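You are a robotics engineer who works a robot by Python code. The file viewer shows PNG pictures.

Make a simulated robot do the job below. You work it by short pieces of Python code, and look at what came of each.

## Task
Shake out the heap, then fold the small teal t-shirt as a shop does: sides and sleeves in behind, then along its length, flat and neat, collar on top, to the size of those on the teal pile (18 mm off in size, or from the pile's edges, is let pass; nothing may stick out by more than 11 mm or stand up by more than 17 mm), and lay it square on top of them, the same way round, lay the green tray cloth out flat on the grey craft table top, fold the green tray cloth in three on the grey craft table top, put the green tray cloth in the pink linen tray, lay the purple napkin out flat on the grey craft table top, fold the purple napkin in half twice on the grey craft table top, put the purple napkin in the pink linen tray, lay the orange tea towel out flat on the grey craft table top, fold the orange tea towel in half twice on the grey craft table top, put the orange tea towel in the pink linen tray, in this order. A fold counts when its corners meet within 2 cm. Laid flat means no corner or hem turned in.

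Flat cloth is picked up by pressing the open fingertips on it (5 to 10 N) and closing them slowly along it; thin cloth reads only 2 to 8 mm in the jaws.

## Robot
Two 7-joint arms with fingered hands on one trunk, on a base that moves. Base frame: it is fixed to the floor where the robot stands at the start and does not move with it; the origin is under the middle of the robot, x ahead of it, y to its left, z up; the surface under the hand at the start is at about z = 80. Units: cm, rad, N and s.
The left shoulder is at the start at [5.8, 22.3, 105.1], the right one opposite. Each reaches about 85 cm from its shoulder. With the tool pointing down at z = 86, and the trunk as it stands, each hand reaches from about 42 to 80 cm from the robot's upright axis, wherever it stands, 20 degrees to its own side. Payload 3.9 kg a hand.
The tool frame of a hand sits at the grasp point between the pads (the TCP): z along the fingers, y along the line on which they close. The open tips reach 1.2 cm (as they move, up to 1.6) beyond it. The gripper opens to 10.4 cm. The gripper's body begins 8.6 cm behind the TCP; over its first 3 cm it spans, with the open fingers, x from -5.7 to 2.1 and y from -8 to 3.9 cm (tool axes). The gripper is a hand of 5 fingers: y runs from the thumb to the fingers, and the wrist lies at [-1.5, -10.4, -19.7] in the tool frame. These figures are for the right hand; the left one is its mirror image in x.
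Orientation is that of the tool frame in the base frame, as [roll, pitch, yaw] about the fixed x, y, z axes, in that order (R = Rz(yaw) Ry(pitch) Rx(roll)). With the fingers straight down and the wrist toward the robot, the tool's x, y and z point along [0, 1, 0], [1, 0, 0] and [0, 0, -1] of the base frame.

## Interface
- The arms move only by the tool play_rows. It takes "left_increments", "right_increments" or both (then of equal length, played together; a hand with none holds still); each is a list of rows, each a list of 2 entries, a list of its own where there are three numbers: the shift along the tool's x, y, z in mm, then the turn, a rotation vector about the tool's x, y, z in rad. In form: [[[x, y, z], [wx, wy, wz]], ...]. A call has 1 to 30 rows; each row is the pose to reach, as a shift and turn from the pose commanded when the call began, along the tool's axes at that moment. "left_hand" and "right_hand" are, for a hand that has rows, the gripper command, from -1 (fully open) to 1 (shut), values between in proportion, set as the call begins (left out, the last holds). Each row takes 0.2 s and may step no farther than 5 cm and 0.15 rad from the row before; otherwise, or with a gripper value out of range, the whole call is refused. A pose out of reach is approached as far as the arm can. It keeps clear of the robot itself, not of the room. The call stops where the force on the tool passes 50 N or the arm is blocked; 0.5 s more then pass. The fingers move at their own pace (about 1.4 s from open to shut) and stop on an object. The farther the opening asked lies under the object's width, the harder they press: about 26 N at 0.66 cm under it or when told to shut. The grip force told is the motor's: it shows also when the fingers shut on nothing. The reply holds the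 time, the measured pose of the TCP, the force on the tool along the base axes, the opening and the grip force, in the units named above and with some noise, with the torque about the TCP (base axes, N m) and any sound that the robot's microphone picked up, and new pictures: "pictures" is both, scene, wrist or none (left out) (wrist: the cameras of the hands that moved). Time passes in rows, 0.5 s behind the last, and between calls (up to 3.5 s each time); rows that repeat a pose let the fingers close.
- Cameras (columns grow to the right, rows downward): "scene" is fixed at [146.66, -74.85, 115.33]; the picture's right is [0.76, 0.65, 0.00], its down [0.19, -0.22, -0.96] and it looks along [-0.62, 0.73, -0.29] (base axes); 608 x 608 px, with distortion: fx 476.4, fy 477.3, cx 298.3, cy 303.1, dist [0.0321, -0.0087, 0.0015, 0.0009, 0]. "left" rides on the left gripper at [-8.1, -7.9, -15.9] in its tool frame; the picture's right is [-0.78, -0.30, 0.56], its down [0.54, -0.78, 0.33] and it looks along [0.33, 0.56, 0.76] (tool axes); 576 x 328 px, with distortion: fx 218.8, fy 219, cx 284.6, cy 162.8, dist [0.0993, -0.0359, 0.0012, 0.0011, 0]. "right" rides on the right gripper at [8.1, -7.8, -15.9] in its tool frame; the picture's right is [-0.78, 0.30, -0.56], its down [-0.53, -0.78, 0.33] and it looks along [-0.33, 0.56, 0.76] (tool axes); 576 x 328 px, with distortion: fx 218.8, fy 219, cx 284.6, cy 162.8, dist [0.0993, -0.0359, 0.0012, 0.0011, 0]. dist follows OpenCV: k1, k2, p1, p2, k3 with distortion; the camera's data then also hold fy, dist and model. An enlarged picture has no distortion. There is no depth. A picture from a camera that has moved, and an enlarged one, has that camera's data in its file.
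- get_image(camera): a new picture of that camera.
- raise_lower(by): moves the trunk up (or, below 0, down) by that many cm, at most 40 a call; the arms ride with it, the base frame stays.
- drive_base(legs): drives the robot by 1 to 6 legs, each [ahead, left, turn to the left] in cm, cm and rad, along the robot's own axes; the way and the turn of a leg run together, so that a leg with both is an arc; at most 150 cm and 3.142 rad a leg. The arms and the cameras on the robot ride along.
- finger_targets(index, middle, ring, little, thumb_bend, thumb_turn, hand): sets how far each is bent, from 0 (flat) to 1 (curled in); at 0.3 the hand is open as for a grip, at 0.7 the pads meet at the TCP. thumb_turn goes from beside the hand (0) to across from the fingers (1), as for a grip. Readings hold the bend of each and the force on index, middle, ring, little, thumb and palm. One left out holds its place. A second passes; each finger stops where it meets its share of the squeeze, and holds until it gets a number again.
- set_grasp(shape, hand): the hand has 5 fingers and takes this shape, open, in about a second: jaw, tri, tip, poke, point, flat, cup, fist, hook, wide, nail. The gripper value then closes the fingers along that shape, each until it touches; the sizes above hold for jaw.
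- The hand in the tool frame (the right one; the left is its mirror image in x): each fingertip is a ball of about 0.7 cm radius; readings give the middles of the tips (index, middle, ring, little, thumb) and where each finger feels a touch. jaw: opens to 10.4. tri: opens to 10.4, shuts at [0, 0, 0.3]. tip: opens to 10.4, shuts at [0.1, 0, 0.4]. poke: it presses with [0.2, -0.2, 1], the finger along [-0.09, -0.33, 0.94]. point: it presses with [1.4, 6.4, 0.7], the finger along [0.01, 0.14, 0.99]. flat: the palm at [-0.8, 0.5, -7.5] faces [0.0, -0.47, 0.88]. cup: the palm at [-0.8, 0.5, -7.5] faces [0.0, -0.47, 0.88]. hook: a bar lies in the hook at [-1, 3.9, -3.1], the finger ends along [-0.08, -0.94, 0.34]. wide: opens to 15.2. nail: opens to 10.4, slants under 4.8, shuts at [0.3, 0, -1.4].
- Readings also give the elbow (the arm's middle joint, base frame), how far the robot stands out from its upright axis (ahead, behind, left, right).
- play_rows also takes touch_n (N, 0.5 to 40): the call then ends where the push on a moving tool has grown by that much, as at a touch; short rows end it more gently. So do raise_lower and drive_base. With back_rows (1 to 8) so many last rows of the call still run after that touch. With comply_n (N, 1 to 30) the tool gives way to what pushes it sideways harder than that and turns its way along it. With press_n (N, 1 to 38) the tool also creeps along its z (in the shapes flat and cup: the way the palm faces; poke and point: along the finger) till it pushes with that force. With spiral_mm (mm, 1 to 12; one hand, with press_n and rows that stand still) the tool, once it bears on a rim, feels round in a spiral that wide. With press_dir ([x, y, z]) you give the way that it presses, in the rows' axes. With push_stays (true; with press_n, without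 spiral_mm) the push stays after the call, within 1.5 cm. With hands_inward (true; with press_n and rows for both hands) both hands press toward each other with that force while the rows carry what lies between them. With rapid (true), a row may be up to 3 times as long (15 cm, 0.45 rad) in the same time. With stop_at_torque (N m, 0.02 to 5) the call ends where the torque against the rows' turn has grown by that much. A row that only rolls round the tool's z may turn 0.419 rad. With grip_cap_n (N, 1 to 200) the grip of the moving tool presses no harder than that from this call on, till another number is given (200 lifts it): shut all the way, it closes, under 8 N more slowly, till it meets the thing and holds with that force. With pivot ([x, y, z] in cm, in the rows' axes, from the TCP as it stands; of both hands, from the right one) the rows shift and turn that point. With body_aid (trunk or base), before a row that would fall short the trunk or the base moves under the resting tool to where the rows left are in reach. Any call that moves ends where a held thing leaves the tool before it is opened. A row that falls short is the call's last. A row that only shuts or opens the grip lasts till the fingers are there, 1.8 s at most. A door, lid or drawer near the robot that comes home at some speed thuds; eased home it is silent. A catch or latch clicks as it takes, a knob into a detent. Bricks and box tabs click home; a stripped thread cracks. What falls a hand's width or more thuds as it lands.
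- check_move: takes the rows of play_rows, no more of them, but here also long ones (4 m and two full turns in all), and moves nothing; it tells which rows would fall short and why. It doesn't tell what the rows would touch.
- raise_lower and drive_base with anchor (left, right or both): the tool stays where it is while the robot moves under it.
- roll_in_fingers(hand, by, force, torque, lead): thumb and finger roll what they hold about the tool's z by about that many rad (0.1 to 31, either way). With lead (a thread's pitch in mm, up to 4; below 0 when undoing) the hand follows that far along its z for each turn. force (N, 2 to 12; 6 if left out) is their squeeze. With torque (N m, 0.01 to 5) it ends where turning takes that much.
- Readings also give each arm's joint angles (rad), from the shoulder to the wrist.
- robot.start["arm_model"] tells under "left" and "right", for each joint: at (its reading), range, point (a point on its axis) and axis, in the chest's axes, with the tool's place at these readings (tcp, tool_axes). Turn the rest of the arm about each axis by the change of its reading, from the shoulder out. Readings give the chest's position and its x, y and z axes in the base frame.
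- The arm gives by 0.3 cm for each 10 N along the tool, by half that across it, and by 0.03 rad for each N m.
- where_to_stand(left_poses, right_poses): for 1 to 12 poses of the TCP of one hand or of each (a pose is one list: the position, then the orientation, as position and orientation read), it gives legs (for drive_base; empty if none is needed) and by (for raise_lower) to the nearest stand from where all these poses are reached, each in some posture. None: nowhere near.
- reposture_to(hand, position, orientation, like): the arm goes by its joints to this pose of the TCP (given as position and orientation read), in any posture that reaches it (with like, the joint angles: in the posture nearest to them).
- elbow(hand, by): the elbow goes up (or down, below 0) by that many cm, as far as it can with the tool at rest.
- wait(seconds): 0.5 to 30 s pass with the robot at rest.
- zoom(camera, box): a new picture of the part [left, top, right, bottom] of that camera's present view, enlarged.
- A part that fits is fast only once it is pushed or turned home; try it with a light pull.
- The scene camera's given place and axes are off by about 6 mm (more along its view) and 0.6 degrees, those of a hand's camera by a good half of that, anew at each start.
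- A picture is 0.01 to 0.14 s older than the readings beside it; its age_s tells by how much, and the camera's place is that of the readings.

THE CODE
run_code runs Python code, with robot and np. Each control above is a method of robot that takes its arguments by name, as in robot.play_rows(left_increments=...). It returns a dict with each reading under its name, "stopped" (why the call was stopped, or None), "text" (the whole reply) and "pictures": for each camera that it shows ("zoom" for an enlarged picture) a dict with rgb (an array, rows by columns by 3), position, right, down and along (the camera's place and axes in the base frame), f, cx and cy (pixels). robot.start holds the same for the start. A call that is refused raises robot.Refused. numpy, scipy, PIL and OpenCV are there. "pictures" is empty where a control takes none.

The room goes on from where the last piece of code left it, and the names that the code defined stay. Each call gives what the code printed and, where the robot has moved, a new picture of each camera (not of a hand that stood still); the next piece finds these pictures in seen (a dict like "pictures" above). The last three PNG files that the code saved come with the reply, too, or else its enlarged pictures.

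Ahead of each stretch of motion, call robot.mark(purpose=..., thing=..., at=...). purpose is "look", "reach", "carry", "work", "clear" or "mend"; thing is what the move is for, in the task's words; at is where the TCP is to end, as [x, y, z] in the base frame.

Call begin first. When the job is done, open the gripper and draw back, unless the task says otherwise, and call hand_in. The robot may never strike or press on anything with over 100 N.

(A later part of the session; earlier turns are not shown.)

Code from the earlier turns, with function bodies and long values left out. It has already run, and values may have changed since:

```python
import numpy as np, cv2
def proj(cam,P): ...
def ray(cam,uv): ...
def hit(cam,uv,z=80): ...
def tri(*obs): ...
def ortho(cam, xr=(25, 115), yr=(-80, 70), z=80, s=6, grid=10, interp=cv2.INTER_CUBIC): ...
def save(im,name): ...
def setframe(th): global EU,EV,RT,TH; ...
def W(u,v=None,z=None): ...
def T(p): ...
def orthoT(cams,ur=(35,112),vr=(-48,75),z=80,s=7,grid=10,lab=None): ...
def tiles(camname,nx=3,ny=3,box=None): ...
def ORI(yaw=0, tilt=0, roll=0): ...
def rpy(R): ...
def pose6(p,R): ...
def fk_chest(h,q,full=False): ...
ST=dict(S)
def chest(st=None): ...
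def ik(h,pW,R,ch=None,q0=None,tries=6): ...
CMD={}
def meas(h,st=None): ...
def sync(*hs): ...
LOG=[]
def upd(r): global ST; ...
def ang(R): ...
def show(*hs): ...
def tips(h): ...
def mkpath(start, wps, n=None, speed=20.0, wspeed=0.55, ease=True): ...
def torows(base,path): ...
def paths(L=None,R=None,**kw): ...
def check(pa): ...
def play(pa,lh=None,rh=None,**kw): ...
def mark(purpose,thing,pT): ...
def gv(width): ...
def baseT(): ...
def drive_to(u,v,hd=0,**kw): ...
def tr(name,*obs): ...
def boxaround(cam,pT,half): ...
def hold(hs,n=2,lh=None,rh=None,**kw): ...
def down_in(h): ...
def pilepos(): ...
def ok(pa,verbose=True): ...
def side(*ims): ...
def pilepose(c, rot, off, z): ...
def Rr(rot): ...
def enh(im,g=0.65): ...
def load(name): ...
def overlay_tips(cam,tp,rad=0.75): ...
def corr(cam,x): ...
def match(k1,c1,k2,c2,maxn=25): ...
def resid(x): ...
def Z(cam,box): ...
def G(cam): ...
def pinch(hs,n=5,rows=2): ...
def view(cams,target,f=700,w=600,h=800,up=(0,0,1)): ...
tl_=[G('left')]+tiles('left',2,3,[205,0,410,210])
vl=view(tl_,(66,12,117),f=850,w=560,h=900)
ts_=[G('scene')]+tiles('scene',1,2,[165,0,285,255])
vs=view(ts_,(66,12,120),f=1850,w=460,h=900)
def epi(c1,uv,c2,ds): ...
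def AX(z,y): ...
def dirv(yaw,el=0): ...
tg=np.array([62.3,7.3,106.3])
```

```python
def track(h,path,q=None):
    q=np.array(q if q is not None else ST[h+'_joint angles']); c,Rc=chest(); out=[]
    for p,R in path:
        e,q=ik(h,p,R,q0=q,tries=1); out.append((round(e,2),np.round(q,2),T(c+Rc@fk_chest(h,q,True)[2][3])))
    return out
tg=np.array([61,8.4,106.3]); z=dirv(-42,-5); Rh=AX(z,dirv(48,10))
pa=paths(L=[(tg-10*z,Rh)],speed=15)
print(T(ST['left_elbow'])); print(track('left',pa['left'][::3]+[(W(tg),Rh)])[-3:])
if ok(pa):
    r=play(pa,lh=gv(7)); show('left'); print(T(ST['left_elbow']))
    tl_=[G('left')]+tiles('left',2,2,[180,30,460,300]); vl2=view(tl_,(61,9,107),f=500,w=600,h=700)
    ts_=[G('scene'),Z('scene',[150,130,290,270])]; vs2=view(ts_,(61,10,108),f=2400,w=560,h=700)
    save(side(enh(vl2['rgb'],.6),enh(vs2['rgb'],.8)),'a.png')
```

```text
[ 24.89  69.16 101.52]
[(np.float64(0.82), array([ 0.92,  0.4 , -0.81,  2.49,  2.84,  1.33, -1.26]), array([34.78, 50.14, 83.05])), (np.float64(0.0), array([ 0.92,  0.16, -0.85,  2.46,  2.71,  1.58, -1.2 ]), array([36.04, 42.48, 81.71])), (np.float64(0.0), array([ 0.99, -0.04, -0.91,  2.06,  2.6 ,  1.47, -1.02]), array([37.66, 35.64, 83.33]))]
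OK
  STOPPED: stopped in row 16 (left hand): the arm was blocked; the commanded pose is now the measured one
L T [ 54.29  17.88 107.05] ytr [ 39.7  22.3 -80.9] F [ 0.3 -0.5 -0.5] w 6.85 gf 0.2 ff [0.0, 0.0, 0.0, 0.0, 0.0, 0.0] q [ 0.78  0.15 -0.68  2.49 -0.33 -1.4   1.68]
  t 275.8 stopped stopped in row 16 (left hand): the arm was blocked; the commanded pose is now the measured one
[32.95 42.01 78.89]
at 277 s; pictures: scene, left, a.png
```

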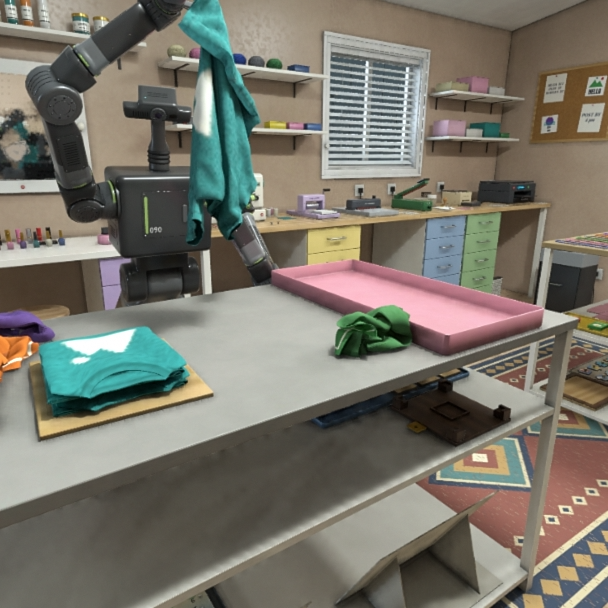

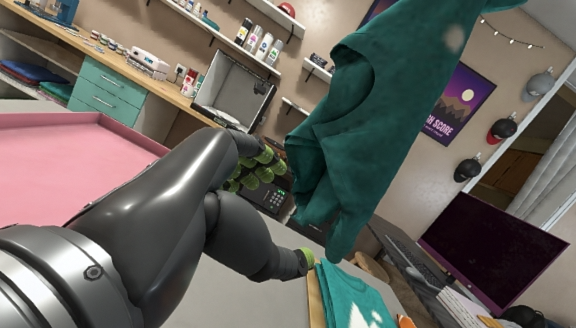

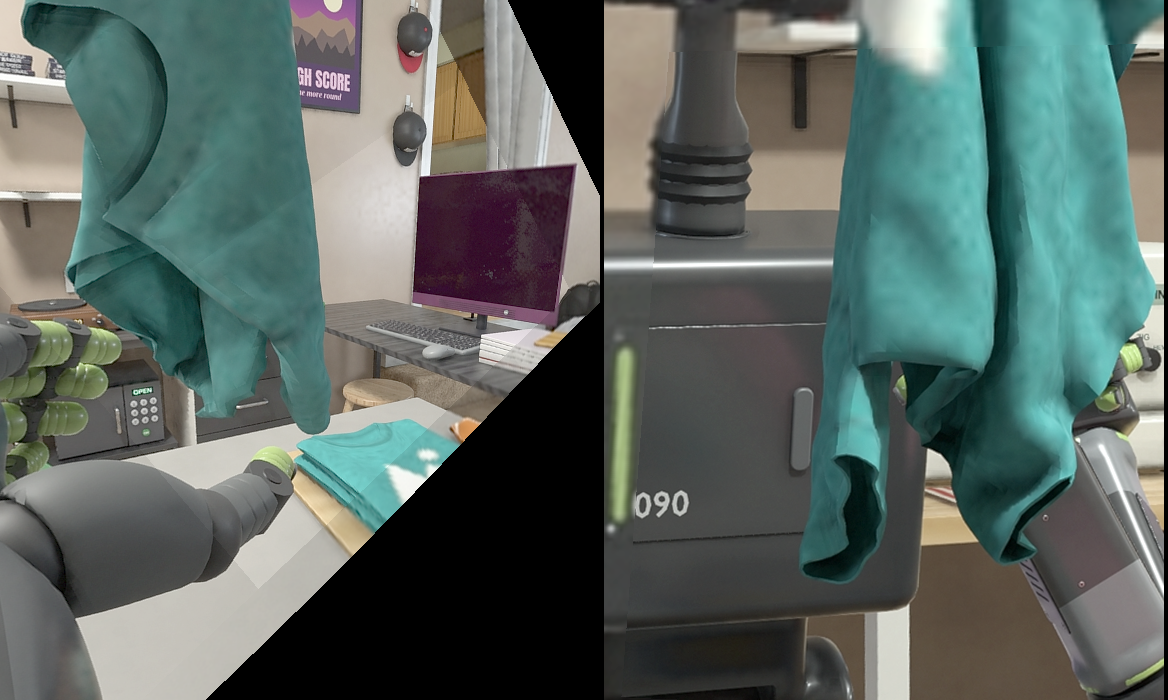

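```python
print([l for l in LOG[-1].split('\n') if 'sound' in l or 'stop' in l])
mark('mend','teal t-shirt',(42,18,107))
b=baseT(); r=drive_to(b[0]-12,b[1]); show(); print(T(ST['left_elbow']))
r=upd(robot.wait(seconds=1.0)); sync()
tl_=[G('left')]+tiles('left',2,2,[180,30,460,300]); vl2=view(tl_,(49,9,107),f=600,w=600,h=700)
ts_=[G('scene'),Z('scene',[130,130,270,270])]; vs2=view(ts_,(49,10,108),f=2600,w=560,h=700)
save(side(enh(vl2['rgb'],.6),enh(vs2['rgb'],.8)),'a.png')
```

```text
['stops so far: 1', 'stopped in row 16 (left hand): the arm was blocked; the commanded pose is now the measured one']
base [-5.01 16.21  0.06] None
L T [ 42.32  17.91 107.02] ytr [ 39.6  22.3 -80.9] F [ 1.2  0.7 -0.4] w 6.85 gf 0.1 ff [0.0, 0.1, 0.0, 0.1, 0.0, 0.1] q [ 0.78  0.15 -0.68  2.5  -0.32 -1.39  1.68]
R T [ 54.7   10.8  145.73] ytr [ 0.  58.2  0.1] F [-0.2 -0.5 -0.9] w 0.01 gf 26.1 ff [0.0, 0.1, 0.0, 0.0, 0.0, 0.1] q [ 2.6   0.26 -1.43  1.14 -2.27  1.2  -2.18]
  t 279.1 stopped None
[20.72 42.21 78.76]
at 282 s; pictures: scene, right, left, a.png
```

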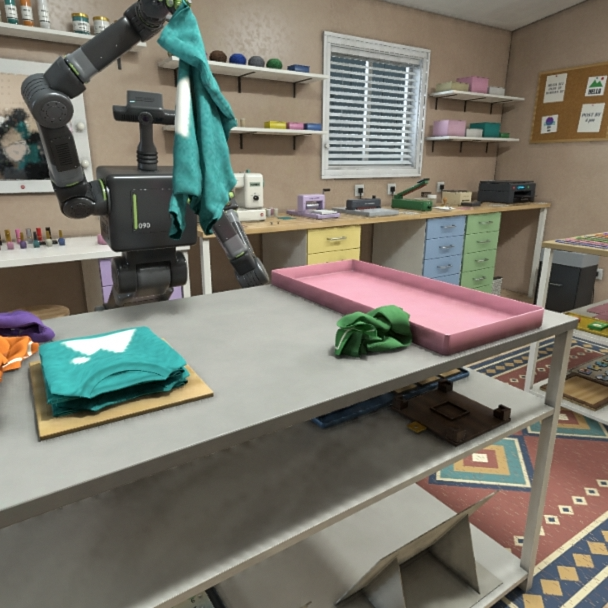

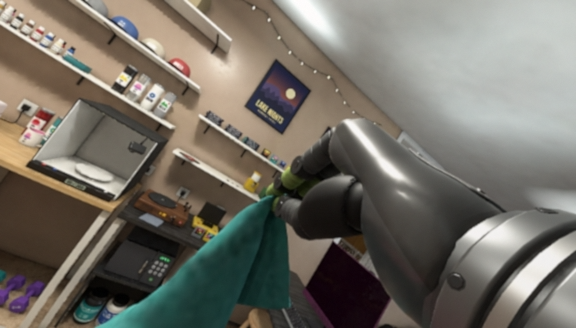

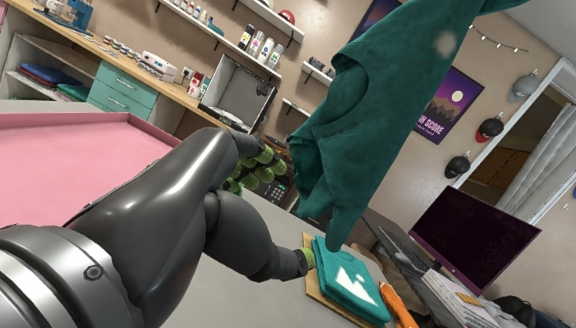

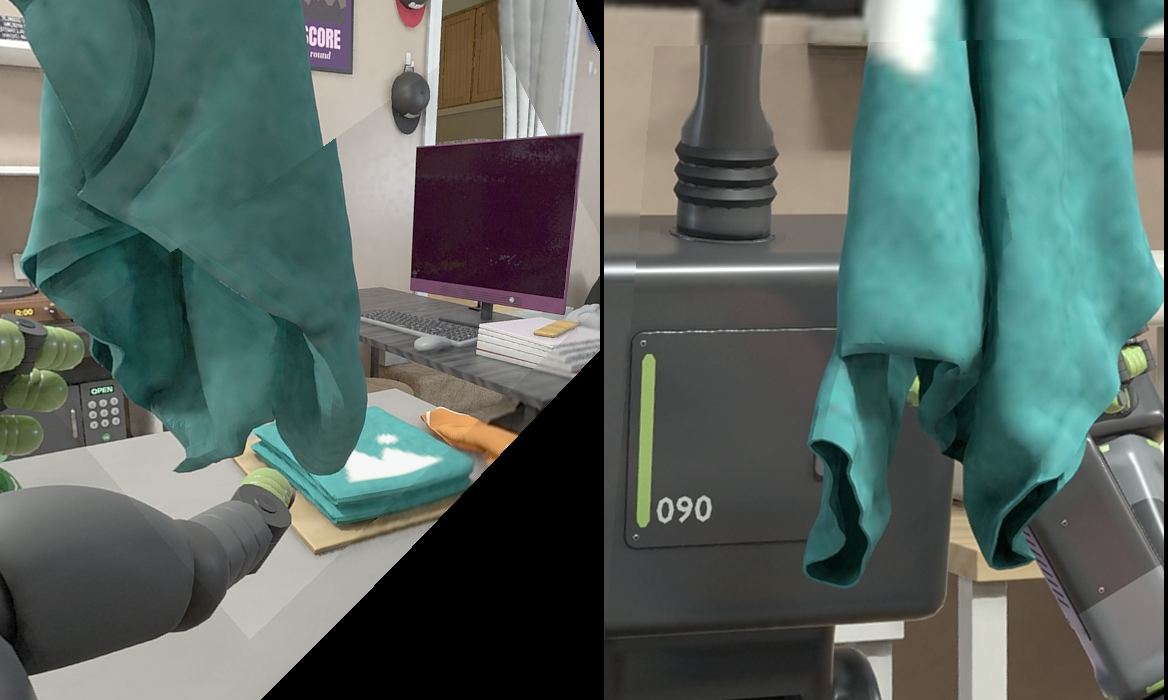

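```python
l1=Z('left',[240,60,440,280]); s1=Z('scene',[130,130,270,270]); l2=Z('left',[240,60,440,280]); s2=Z('scene',[130,130,270,270])
print(np.abs(l1['rgb'].astype(int)-l2['rgb']).mean())
vl2=view([l2],(49,9,107),f=700,w=600,h=700); vs2=view([s2],(49,10,108),f=2600,w=560,h=700)
save(side(enh(vl2['rgb'],.6),enh(vs2['rgb'],.8)),'a.png')
```

```text
7.165187954442172
at 285 s; pictures: a.png
```

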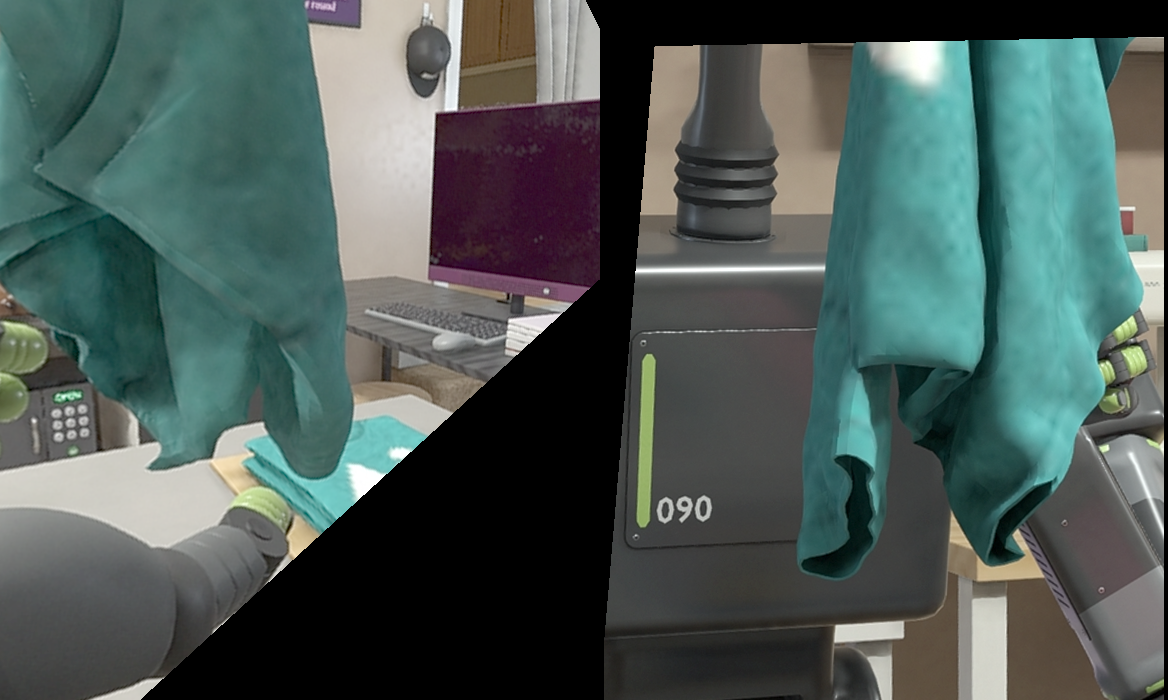

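```python
tr('sleeve bottom',(vl2,(318,476)),(vs2,(228,578)))
vlS=dict(vl); vlS['position']=vl['position']+W(-12.1,-0.1,-0.1)
tr('seam',(vl2,(315,355)),(vlS,(440,650)))
tr('seam mid',(vl2,(200,277)),(vlS,(335,580)))
tr('neck',(vl2,(35,171)),(vlS,(207,490)))
for e in epi(vl2,(325,385),vs2,(20,22,24,26,28)): print(e)
tg=np.array([49.2,8.3,106.0]); z=dirv(-40,-8); Rh=AX(z,dirv(50,18))
pa=paths(L=[(tg-5*z,Rh),(tg,Rh)],speed=8); ok(pa); print(track('left',pa['left'][::2])[-2:])
```

```text
sleeve bottom [54.07  5.53 98.47] [0.26 0.26]
seam [ 47.09   9.52 107.8 ] [0.5 0.5]
seam mid [ 49.82  13.02 110.64] [0.46 0.46]
neck [ 51.93  18.29 114.28] [0.16 0.16]
([40.9, 12.5, 108.3], [272.0, 334.0])
([42.6, 11.5, 107.7], [265.0, 349.0])
([44.2, 10.5, 107.1], [258.0, 364.0])
([45.9, 9.6, 106.5], [250.0, 379.0])
([47.5, 8.6, 105.8], [242.0, 395.0])
OK
[(np.float64(0.0), array([ 0.84, -0.11, -0.83,  2.17, -0.65, -1.42,  1.82]), array([22.15, 33.43, 80.11])), (np.float64(0.0), array([ 0.86, -0.13, -0.83,  2.08, -0.65, -1.37,  1.85]), array([22.57, 32.85, 80.61]))]
at 285 s; pictures: scene
```

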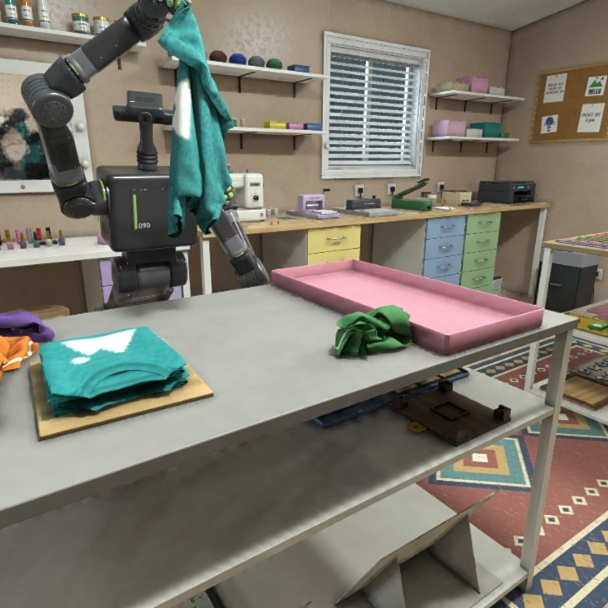

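```python
mark('reach','teal t-shirt',tg)
r=play(pa,lh=gv(7.5)); show('left'); print(T(ST['left_elbow']),tips('left'))
l2=Z('left',[200,90,380,300]); s2=Z('scene',[150,160,250,250])
save(enh(l2['rgb'],.6),'a.png'); save(enh(s2['rgb'],.7),'b.png')
```

```text
L T [ 49.47   8.46 105.84] ytr [ 47.2  17.8 -81.6] F [-0.4 -0.6 -0.1] w 7.34 gf 0.1 ff [0.1, 0.0, 0.1, 0.0, 0.0, 0.0] q [ 1.   -0.02 -0.93  2.05 -0.57 -1.45  2.02]
  t 288.0 stopped None
[25.86 35.99 83.36] [[ 52.65  11.21 107.65]
 [ 52.74  11.62 106.04]
 [ 52.66  12.43 104.66]
 [ 51.67  13.6  103.45]
 [ 46.71   5.04 104.47]]
at 288 s; pictures: scene, left, a.png, b.png
```

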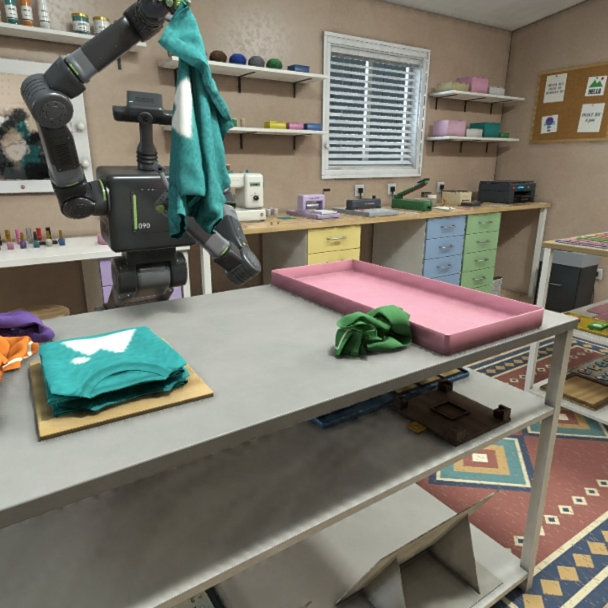

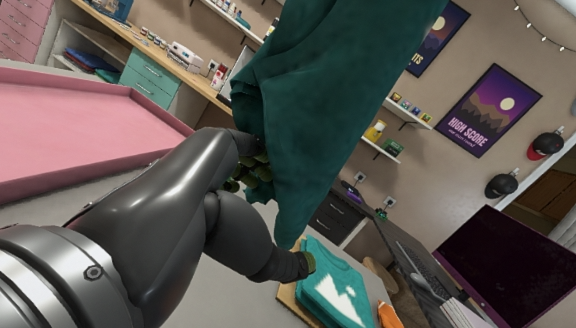

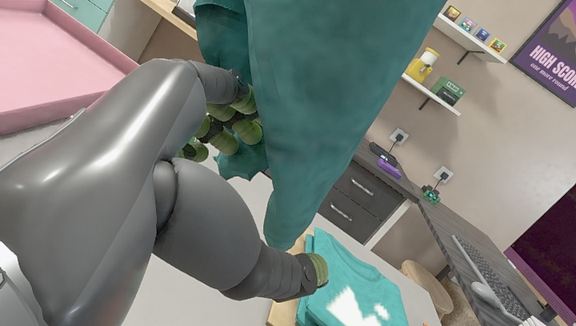

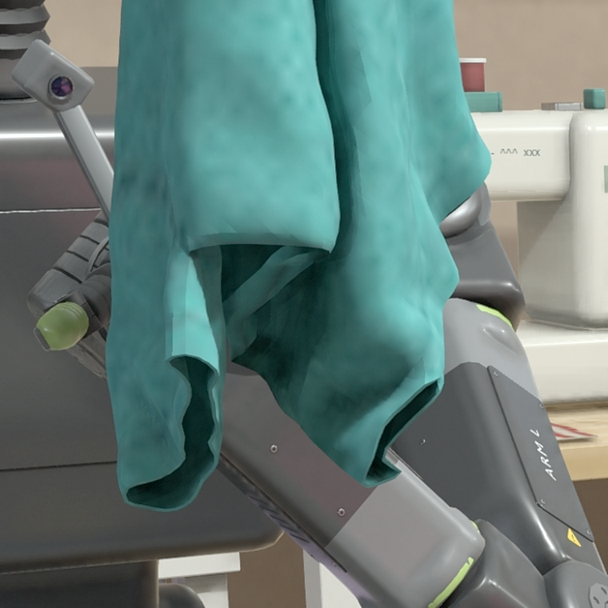

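```python
r=hold(['left'],1,lh=1); show('left'); print(tips('left'))
l2=Z('left',[200,90,380,300]); s2=Z('scene',[150,160,250,250])
save(enh(l2['rgb'],.6),'a.png'); save(enh(s2['rgb'],.7),'b.png')
```

```text
L T [ 49.46   8.44 105.87] ytr [ 47.1  17.8 -81.6] F [ 0.5 -0.3  0.5] w 1.51 gf 0.0 ff [0.0, 0.0, 0.0, 0.1, 0.0, 0.0] q [ 1.   -0.02 -0.93  2.05 -0.57 -1.45  2.02]
  t 290.9 stopped None
[[ 50.49   8.93 106.83]
 [ 50.62   9.35 105.16]
 [ 50.58  10.16 103.77]
 [ 49.66  11.27 102.27]
 [ 48.62   7.15 105.25]]
at 291 s; pictures: scene, left, a.png, b.png
```

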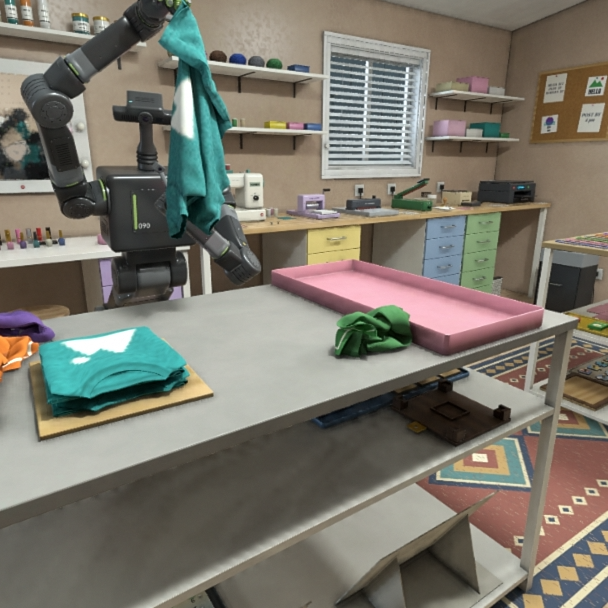

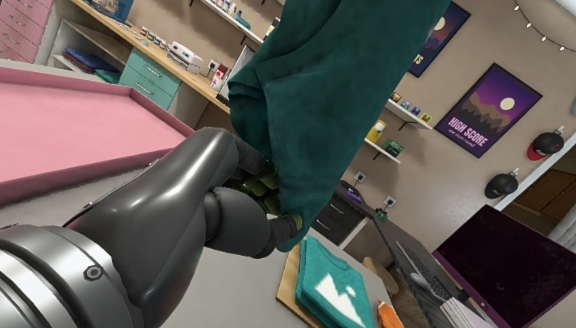

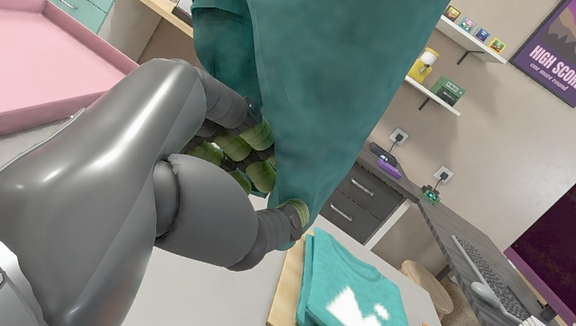

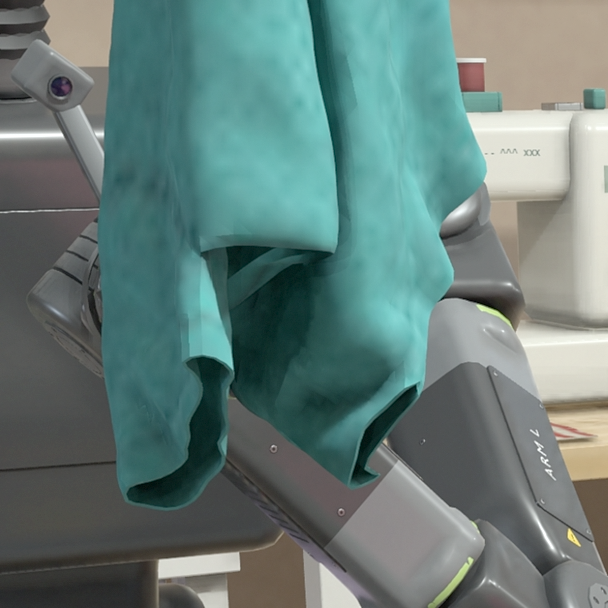

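```python
mark('work','teal t-shirt',(54,36,136))
pa=paths(L=[((48,17,115),AX(dirv(-35,-15),dirv(40,50))),((51,29,128),ORI(-12,55,-15)),((54,36,136),ORI(0,48))],
         R=[((55,6,144),ORI(0,56)),((54.5,-2,138),ORI(0,50)),((54,-7.5,134),ORI(0,46))],speed=16)
d=[np.linalg.norm(a[0]-b[0]) for a,b in zip(pa['left'],pa['right'])]; print(np.round(d,1))
print(track('left',pa['left'][::3]))
ok(pa)
l2=Z('left',[230,140,340,270]); save(enh(l2['rgb'],.6),'a.png')
```

```text
[39.3 38.2 37.  35.7 34.3 32.9 31.7 30.6 29.8 29.7 30.2 31.4 33.1 34.9 36.8 38.7 40.5 42.1 43.5]
[(np.float64(0.0), array([ 1.02, -0.  , -0.93,  2.07, -0.56, -1.46,  1.97]), array([26.33, 36.98, 83.92])), (np.float64(0.0), array([ 1.12,  0.12, -0.91,  2.17, -0.44, -1.46,  1.79]), array([28.2 , 41.11, 86.56])), (np.float64(0.0), array([ 1.27,  0.32, -0.84,  2.26, -0.21, -1.39,  1.57]), array([29.61, 47.49, 91.38])), (np.float64(0.0), array([ 1.48,  0.53, -0.65,  2.19,  0.34, -1.3 ,  1.23]), array([29.3 , 54.05, 98.78])), (np.float64(0.0), array([ 1.71,  0.63, -0.56,  1.91,  0.82, -1.23,  0.75]), array([ 28.07,  57.07, 105.37])), (np.float64(0.0), array([ 1.95,  0.58, -0.66,  1.71,  0.75, -1.44,  0.67]), array([ 28.12,  55.54, 111.84])), (np.float64(0.0), array([ 2.1 ,  0.52, -0.75,  1.52,  0.67, -1.54,  0.6 ]), array([ 27.75,  53.62, 116.19]))]
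OK
at 292 s; pictures: scene, left, a.png
```

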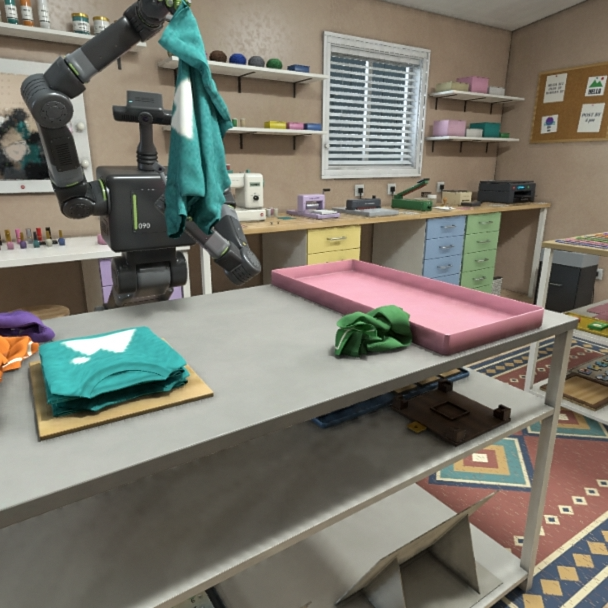

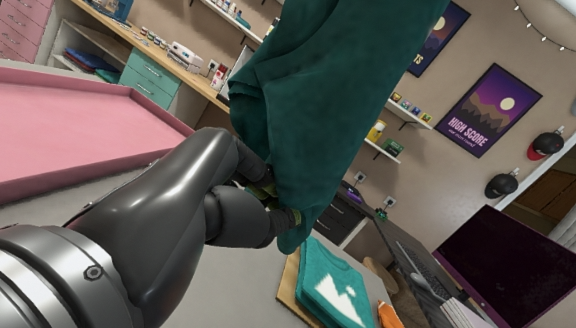

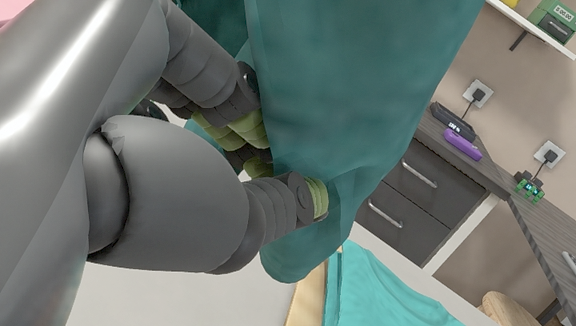

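```python
r=play(pa); show()
a=Z('scene',[80,0,340,300]); save(enh(a['rgb'],.8),'a.png')
```

```text
L T [ 54.14  36.07 135.87] ytr [-0.2 48.1  0.3] F [-0.  -1.4 -0.1] w 0.0 gf 26.1 ff [0.0, 0.0, 0.0, 0.0, 0.0, 0.0] q [ 2.13  0.55 -0.81  1.53  0.71 -1.52  0.64]
R T [ 53.91  -7.42 133.99] ytr [ 0.1 46.  -0.3] F [ 0.8  0.9 -0.9] w 0.01 gf 25.7 ff [0.0, 0.0, 0.1, 0.0, 0.0, 0.0] q [ 2.48  0.8  -1.4   1.57 -2.08  1.23 -2.33]
  t 297.8 stopped None
at 298 s; pictures: scene, right, left, a.png
```

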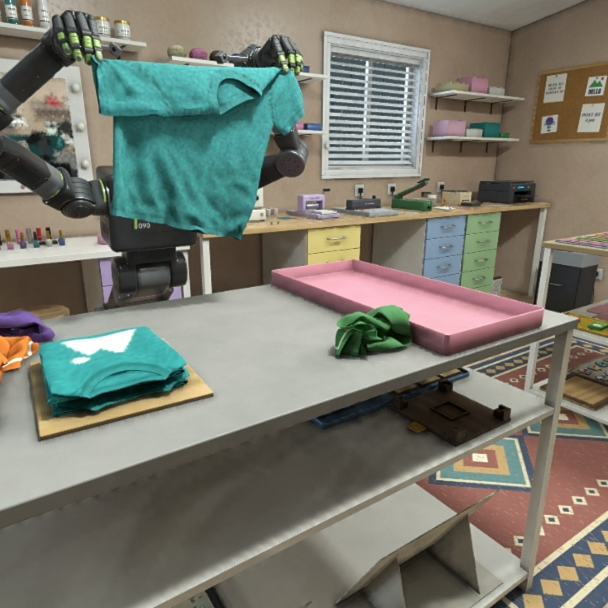

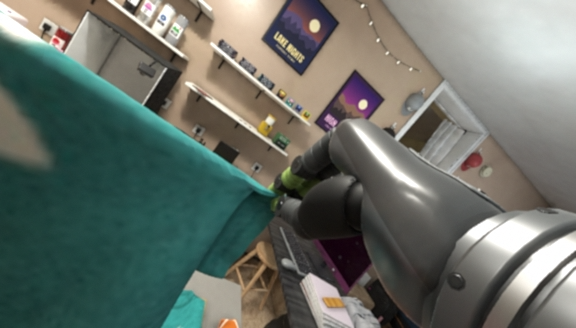

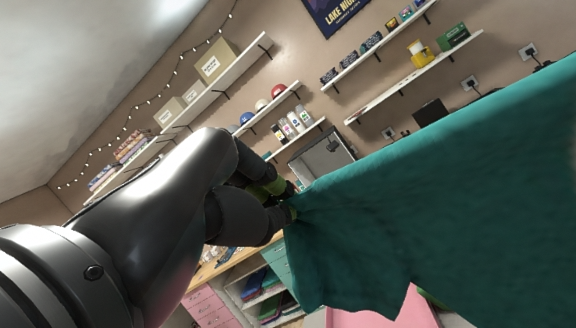

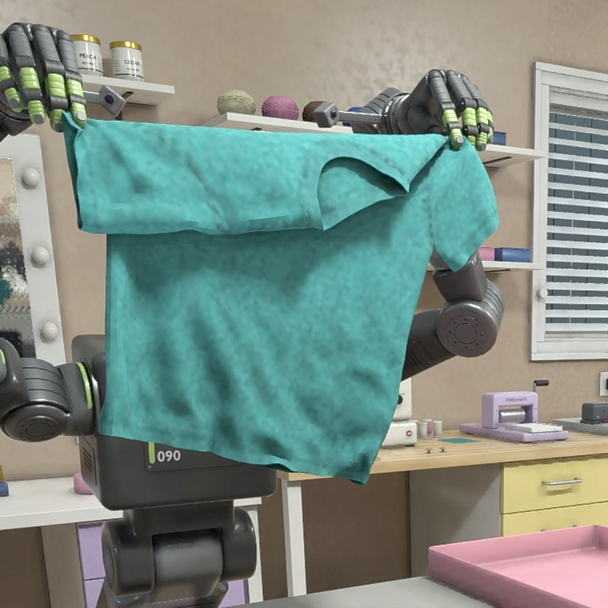

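```python
def orthoU(cams,u,vr,zr,s=14,grid=5):
    vs_=vr[1]-np.arange(int((vr[1]-vr[0])*s))/s; zs_=zr[1]-np.arange(int((zr[1]-zr[0])*s))/s
    Zz,V=np.meshgrid(zs_,vs_,indexing='ij'); P=W(np.stack([np.full_like(V,u),V,Zz],-1))
    im=np.zeros(V.shape+(3,),np.uint8)
    for cam in cams:
        uv=np.nan_to_num(proj(cam,P).astype(np.float32),nan=-10); h,w=cam['rgb'].shape[:2]
        m=(uv[...,0]>=0)&(uv[...,0]<=w-1)&(uv[...,1]>=0)&(uv[...,1]<=h-1)
        im[m]=cv2.remap(np.ascontiguousarray(cam['rgb']),uv[...,0],uv[...,1],cv2.INTER_CUBIC,borderMode=cv2.BORDER_REPLICATE)[m]
    ov=im.copy()
    for z in np.arange(np.ceil(zr[0]/grid)*grid,zr[1],grid):
        r=int(round((zr[1]-z)*s)); cv2.line(ov,(0,r),(im.shape[1],r),(255,255,0),1); cv2.putText(im,'%g'%z,(2,r-2),0,0.4,(255,255,0),1); cv2.putText(ov,'%g'%z,(2,r-2),0,0.4,(255,255,0),1)
    for v in np.arange(np.ceil(vr[0]/grid)*grid,vr[1],grid):
        c=int(round((vr[1]-v)*s)); cv2.line(ov,(c,0),(c,im.shape[0]),(255,255,0),1); cv2.putText(im,'%g'%v,(c+2,12),0,0.4,(255,255,0),1); cv2.putText(ov,'%g'%v,(c+2,12),0,0.4,(255,255,0),1)
    return cv2.addWeighted(ov,0.3,im,0.7,0)
a=Z('scene',[85,40,315,255]); gl=G('left'); gr=G('right')
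save(enh(orthoU([a],55.5,(-14,50),(92,140),s=15),.8),'a.png'); save(side(enh(orthoU([gl],55,(-14,50),(92,140),s=9),.6),enh(orthoU([gr],55,(-14,50),(92,140),s=9),.6)),'b.png')
```

```text
at 300 s; pictures: a.png, b.png
```

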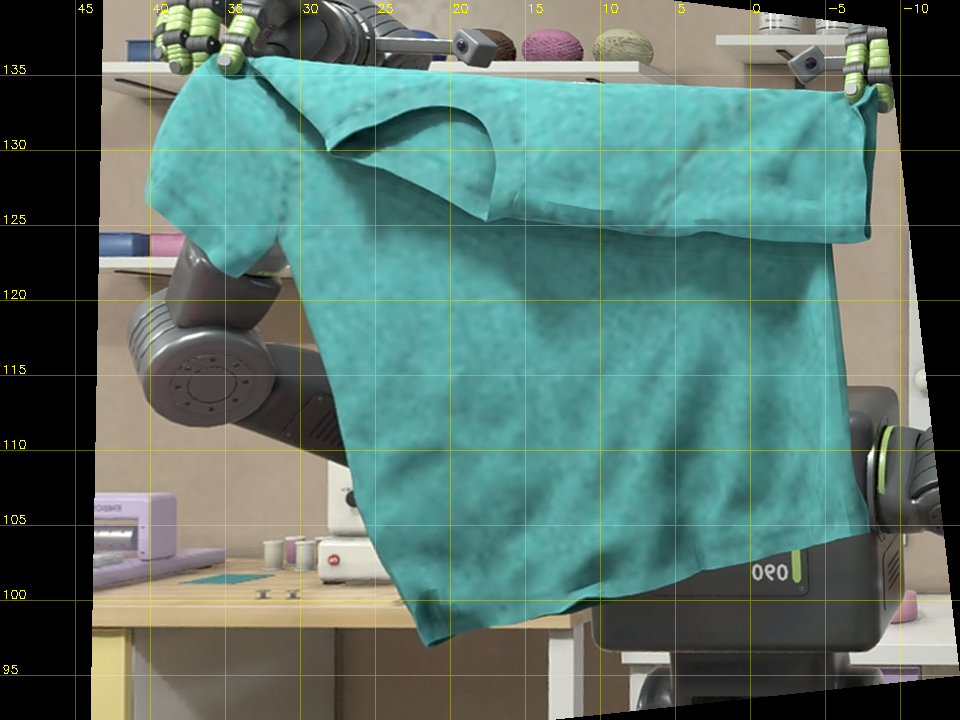

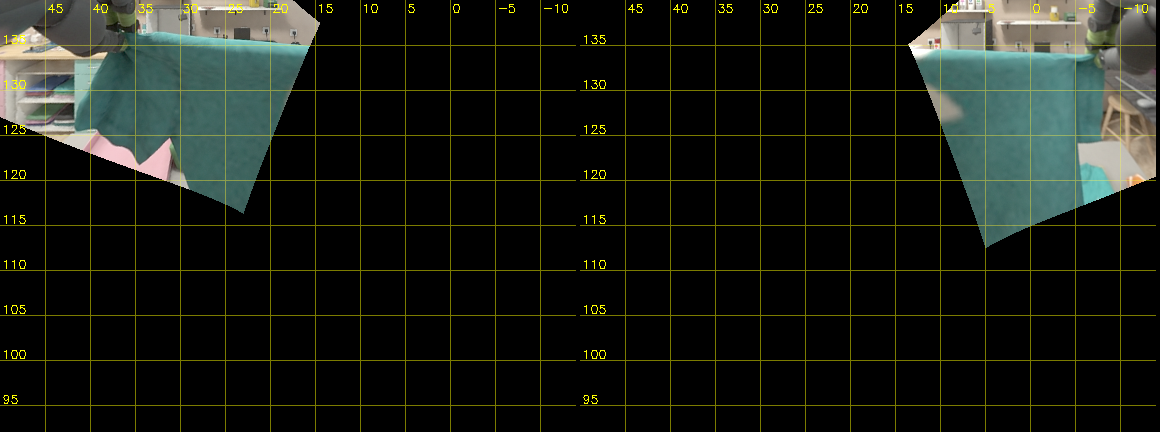

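```python
mark('reach','teal t-shirt',(48,8,110))
pa=paths(L=[((54,29,141),ORI(-3,54,-10)),((54,24,144),ORI(-5,58,-25))],R=[((54,-4,122),ORI(10,50)),((53,9,110),ORI(30,55,10))],speed=16)
d=[np.linalg.norm(a[0]-b[0]) for a,b in zip(pa['left'],pa['right'])]; print(np.round(d,1))
print(track('right',pa['right'][::3])[-2:])
if ok(pa) and max(d)<44:
    r=play(pa); show()
    a=Z('scene',[100,0,330,290]); save(enh(a['rgb'],.8),'a.png')
```

```text
[42.6 41.6 40.5 39.5 38.7 38.1 37.6 37.3 37.1 37.  37.1 37.2]
[(np.float64(0.0), array([ 2.11,  1.05, -1.43,  2.01, -2.38,  0.78, -2.03]), array([ 17.73, -33.36, 111.38])), (np.float64(0.0), array([ 1.88,  1.01, -1.39,  2.05, -2.57,  0.55, -1.91]), array([ 19.77, -32.67, 107.73]))]
OK
L T [ 54.05  24.22 144.  ] ytr [ -5.   58.2 -24.9] F [ 0.   0.3 -0.4] w 0.0 gf 26.4 ff [0.0, 0.0, 0.1, 0.0, 0.1, 0.0] q [ 2.11  0.36 -0.65  1.34  0.84 -1.14  0.65]
R T [ 52.87   9.14 109.94] ytr [29.9 55.   9.9] F [-0.3 -0.9 -0.5] w 0.01 gf 26.1 ff [0.0, 0.1, 0.0, 0.0, 0.1, 0.1] q [ 1.79  0.95 -1.38  2.05 -2.71  0.47 -1.82]
  t 302.5 stopped None
at 303 s; pictures: scene, right, left, a.png
```

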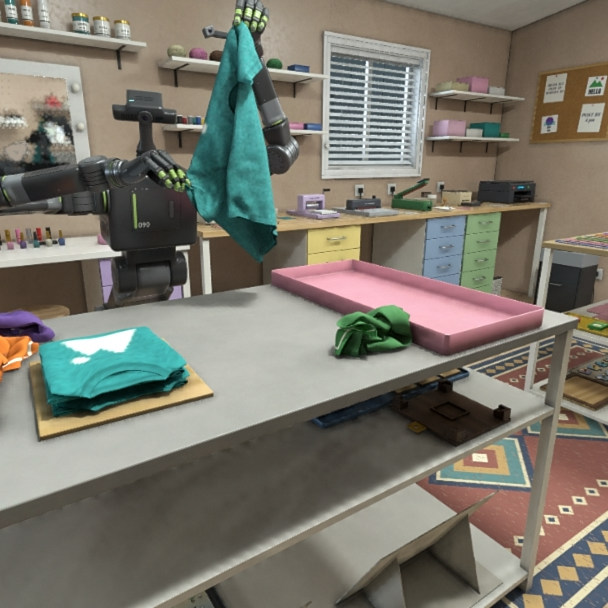

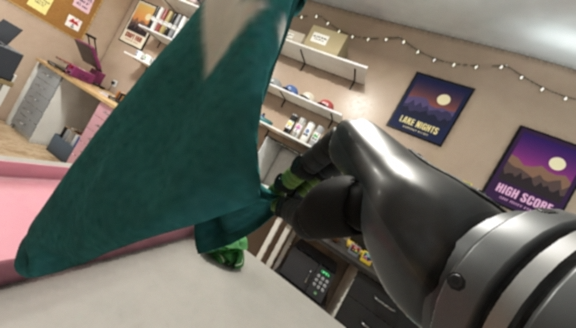

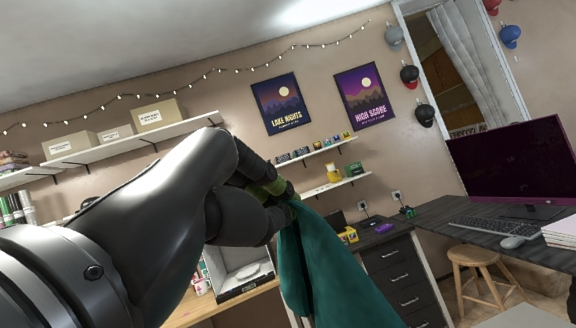

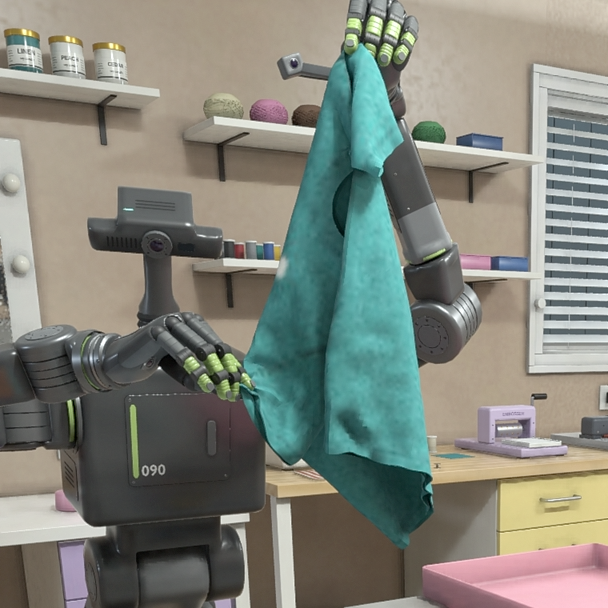

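```python
mark('work','teal t-shirt',(55,33,137))
pa=paths(L=[((54.5,30,141),ORI(-3,52,-12)),((55,33,137),ORI(0,48,-8))],R=[((54,-3,118),ORI(10,48)),((55,-8.3,126),ORI(0,42))],speed=16)
d=[np.linalg.norm(a[0]-b[0]) for a,b in zip(pa['left'],pa['right'])]; print(np.round(d,1))
if ok(pa) and max(d)<43.6:
    r=play(pa); show()
    sh={h:[(CMD[h][0]+W(du,dv*(1 if h=='left' else -1),dz),CMD[h][1]) for du,dv,dz in ((1,-.5,5),(1,-.5,5),(0,-.5,-4),(0,-.5,-4),(1,-.5,5),(1,-.5,5),(0,-.3,-4),(0,0,-3),(0,0,0))] for h in ('left','right')}
    if ok(sh): r=play(sh,rapid=True); show()
```

```text
[37.5 37.9 38.3 38.9 39.5 40.3 41.  41.6 42.2 42.7]
OK
L T [ 55.05  33.05 136.96] ytr [ 0.1 48.2 -8.3] F [0.7 0.4 0.6] w 0.0 gf 26.1 ff [0.0, 0.1, 0.0, 0.0, 0.0, 0.1] q [ 2.11  0.5  -0.75  1.47  0.75 -1.45  0.66]
R T [ 55.08  -7.99 125.85] ytr [-0.1 42.  -0.1] F [-0.5  0.6  0.2] w 0.01 gf 26.1 ff [0.1, 0.0, 0.1, 0.0, 0.0, 0.1] q [ 2.31  0.89 -1.37  1.73 -2.15  1.23 -2.25]
  t 306.1 stopped None
OK
L T [ 54.99  33.07 137.17] ytr [ 0.1 48.2 -8.3] F [ 0.3 -0.2 -1. ] w 0.0 gf 25.8 ff [0.0, 0.0, 0.0, 0.0, 0.0, 0.0] q [ 2.13  0.5  -0.78  1.46  0.77 -1.44  0.67]
R T [ 54.93  -7.99 125.97] ytr [-0.1 42.  -0.1] F [-0.6 -0.1  0. ] w 0.01 gf 25.6 ff [0.0, 0.0, 0.1, 0.1, 0.0, 0.1] q [ 2.34  0.88 -1.39  1.72 -2.14  1.23 -2.25]
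  t 309.2 stopped None
at 309 s; pictures: scene, right, left
```

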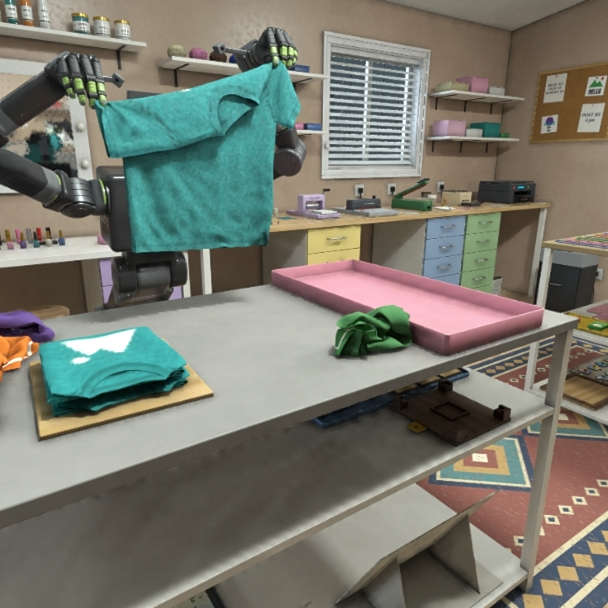

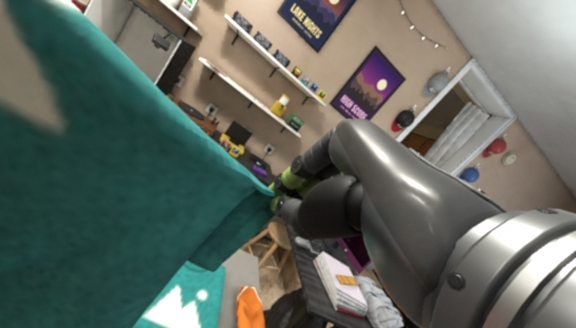

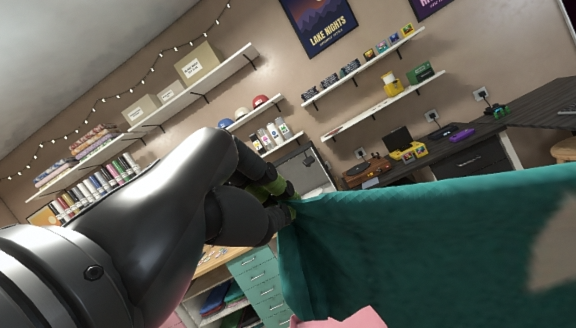

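```python
mark('carry','teal t-shirt',(68,31,137))
r=drive_to(8,14.5); show()
a=Z('scene',[100,10,380,290]); save(enh(orthoU([a],68.5,(-16,46),(90,140),s=14),.8),'a.png')
```

```text
base [ 8.13 14.51  0.06] None
L T [ 67.96  31.21 137.2 ] ytr [-0.3 48.1 -7.8] F [ 0.1 -0.7 -1.3] w 0.0 gf 26.3 ff [0.0, 0.1, 0.0, 0.1, 0.1, 0.0] q [ 2.13  0.5  -0.78  1.46  0.77 -1.44  0.66]
R T [ 67.9   -9.76 126.22] ytr [-0.4 42.  -0.1] F [-0.3  1.6  0.2] w 0.01 gf 26.2 ff [0.0, 0.1, 0.0, 0.0, 0.0, 0.1] q [ 2.34  0.89 -1.39  1.73 -2.14  1.23 -2.25]
  t 311.5 stopped None
at 312 s; pictures: scene, right, left, a.png
```

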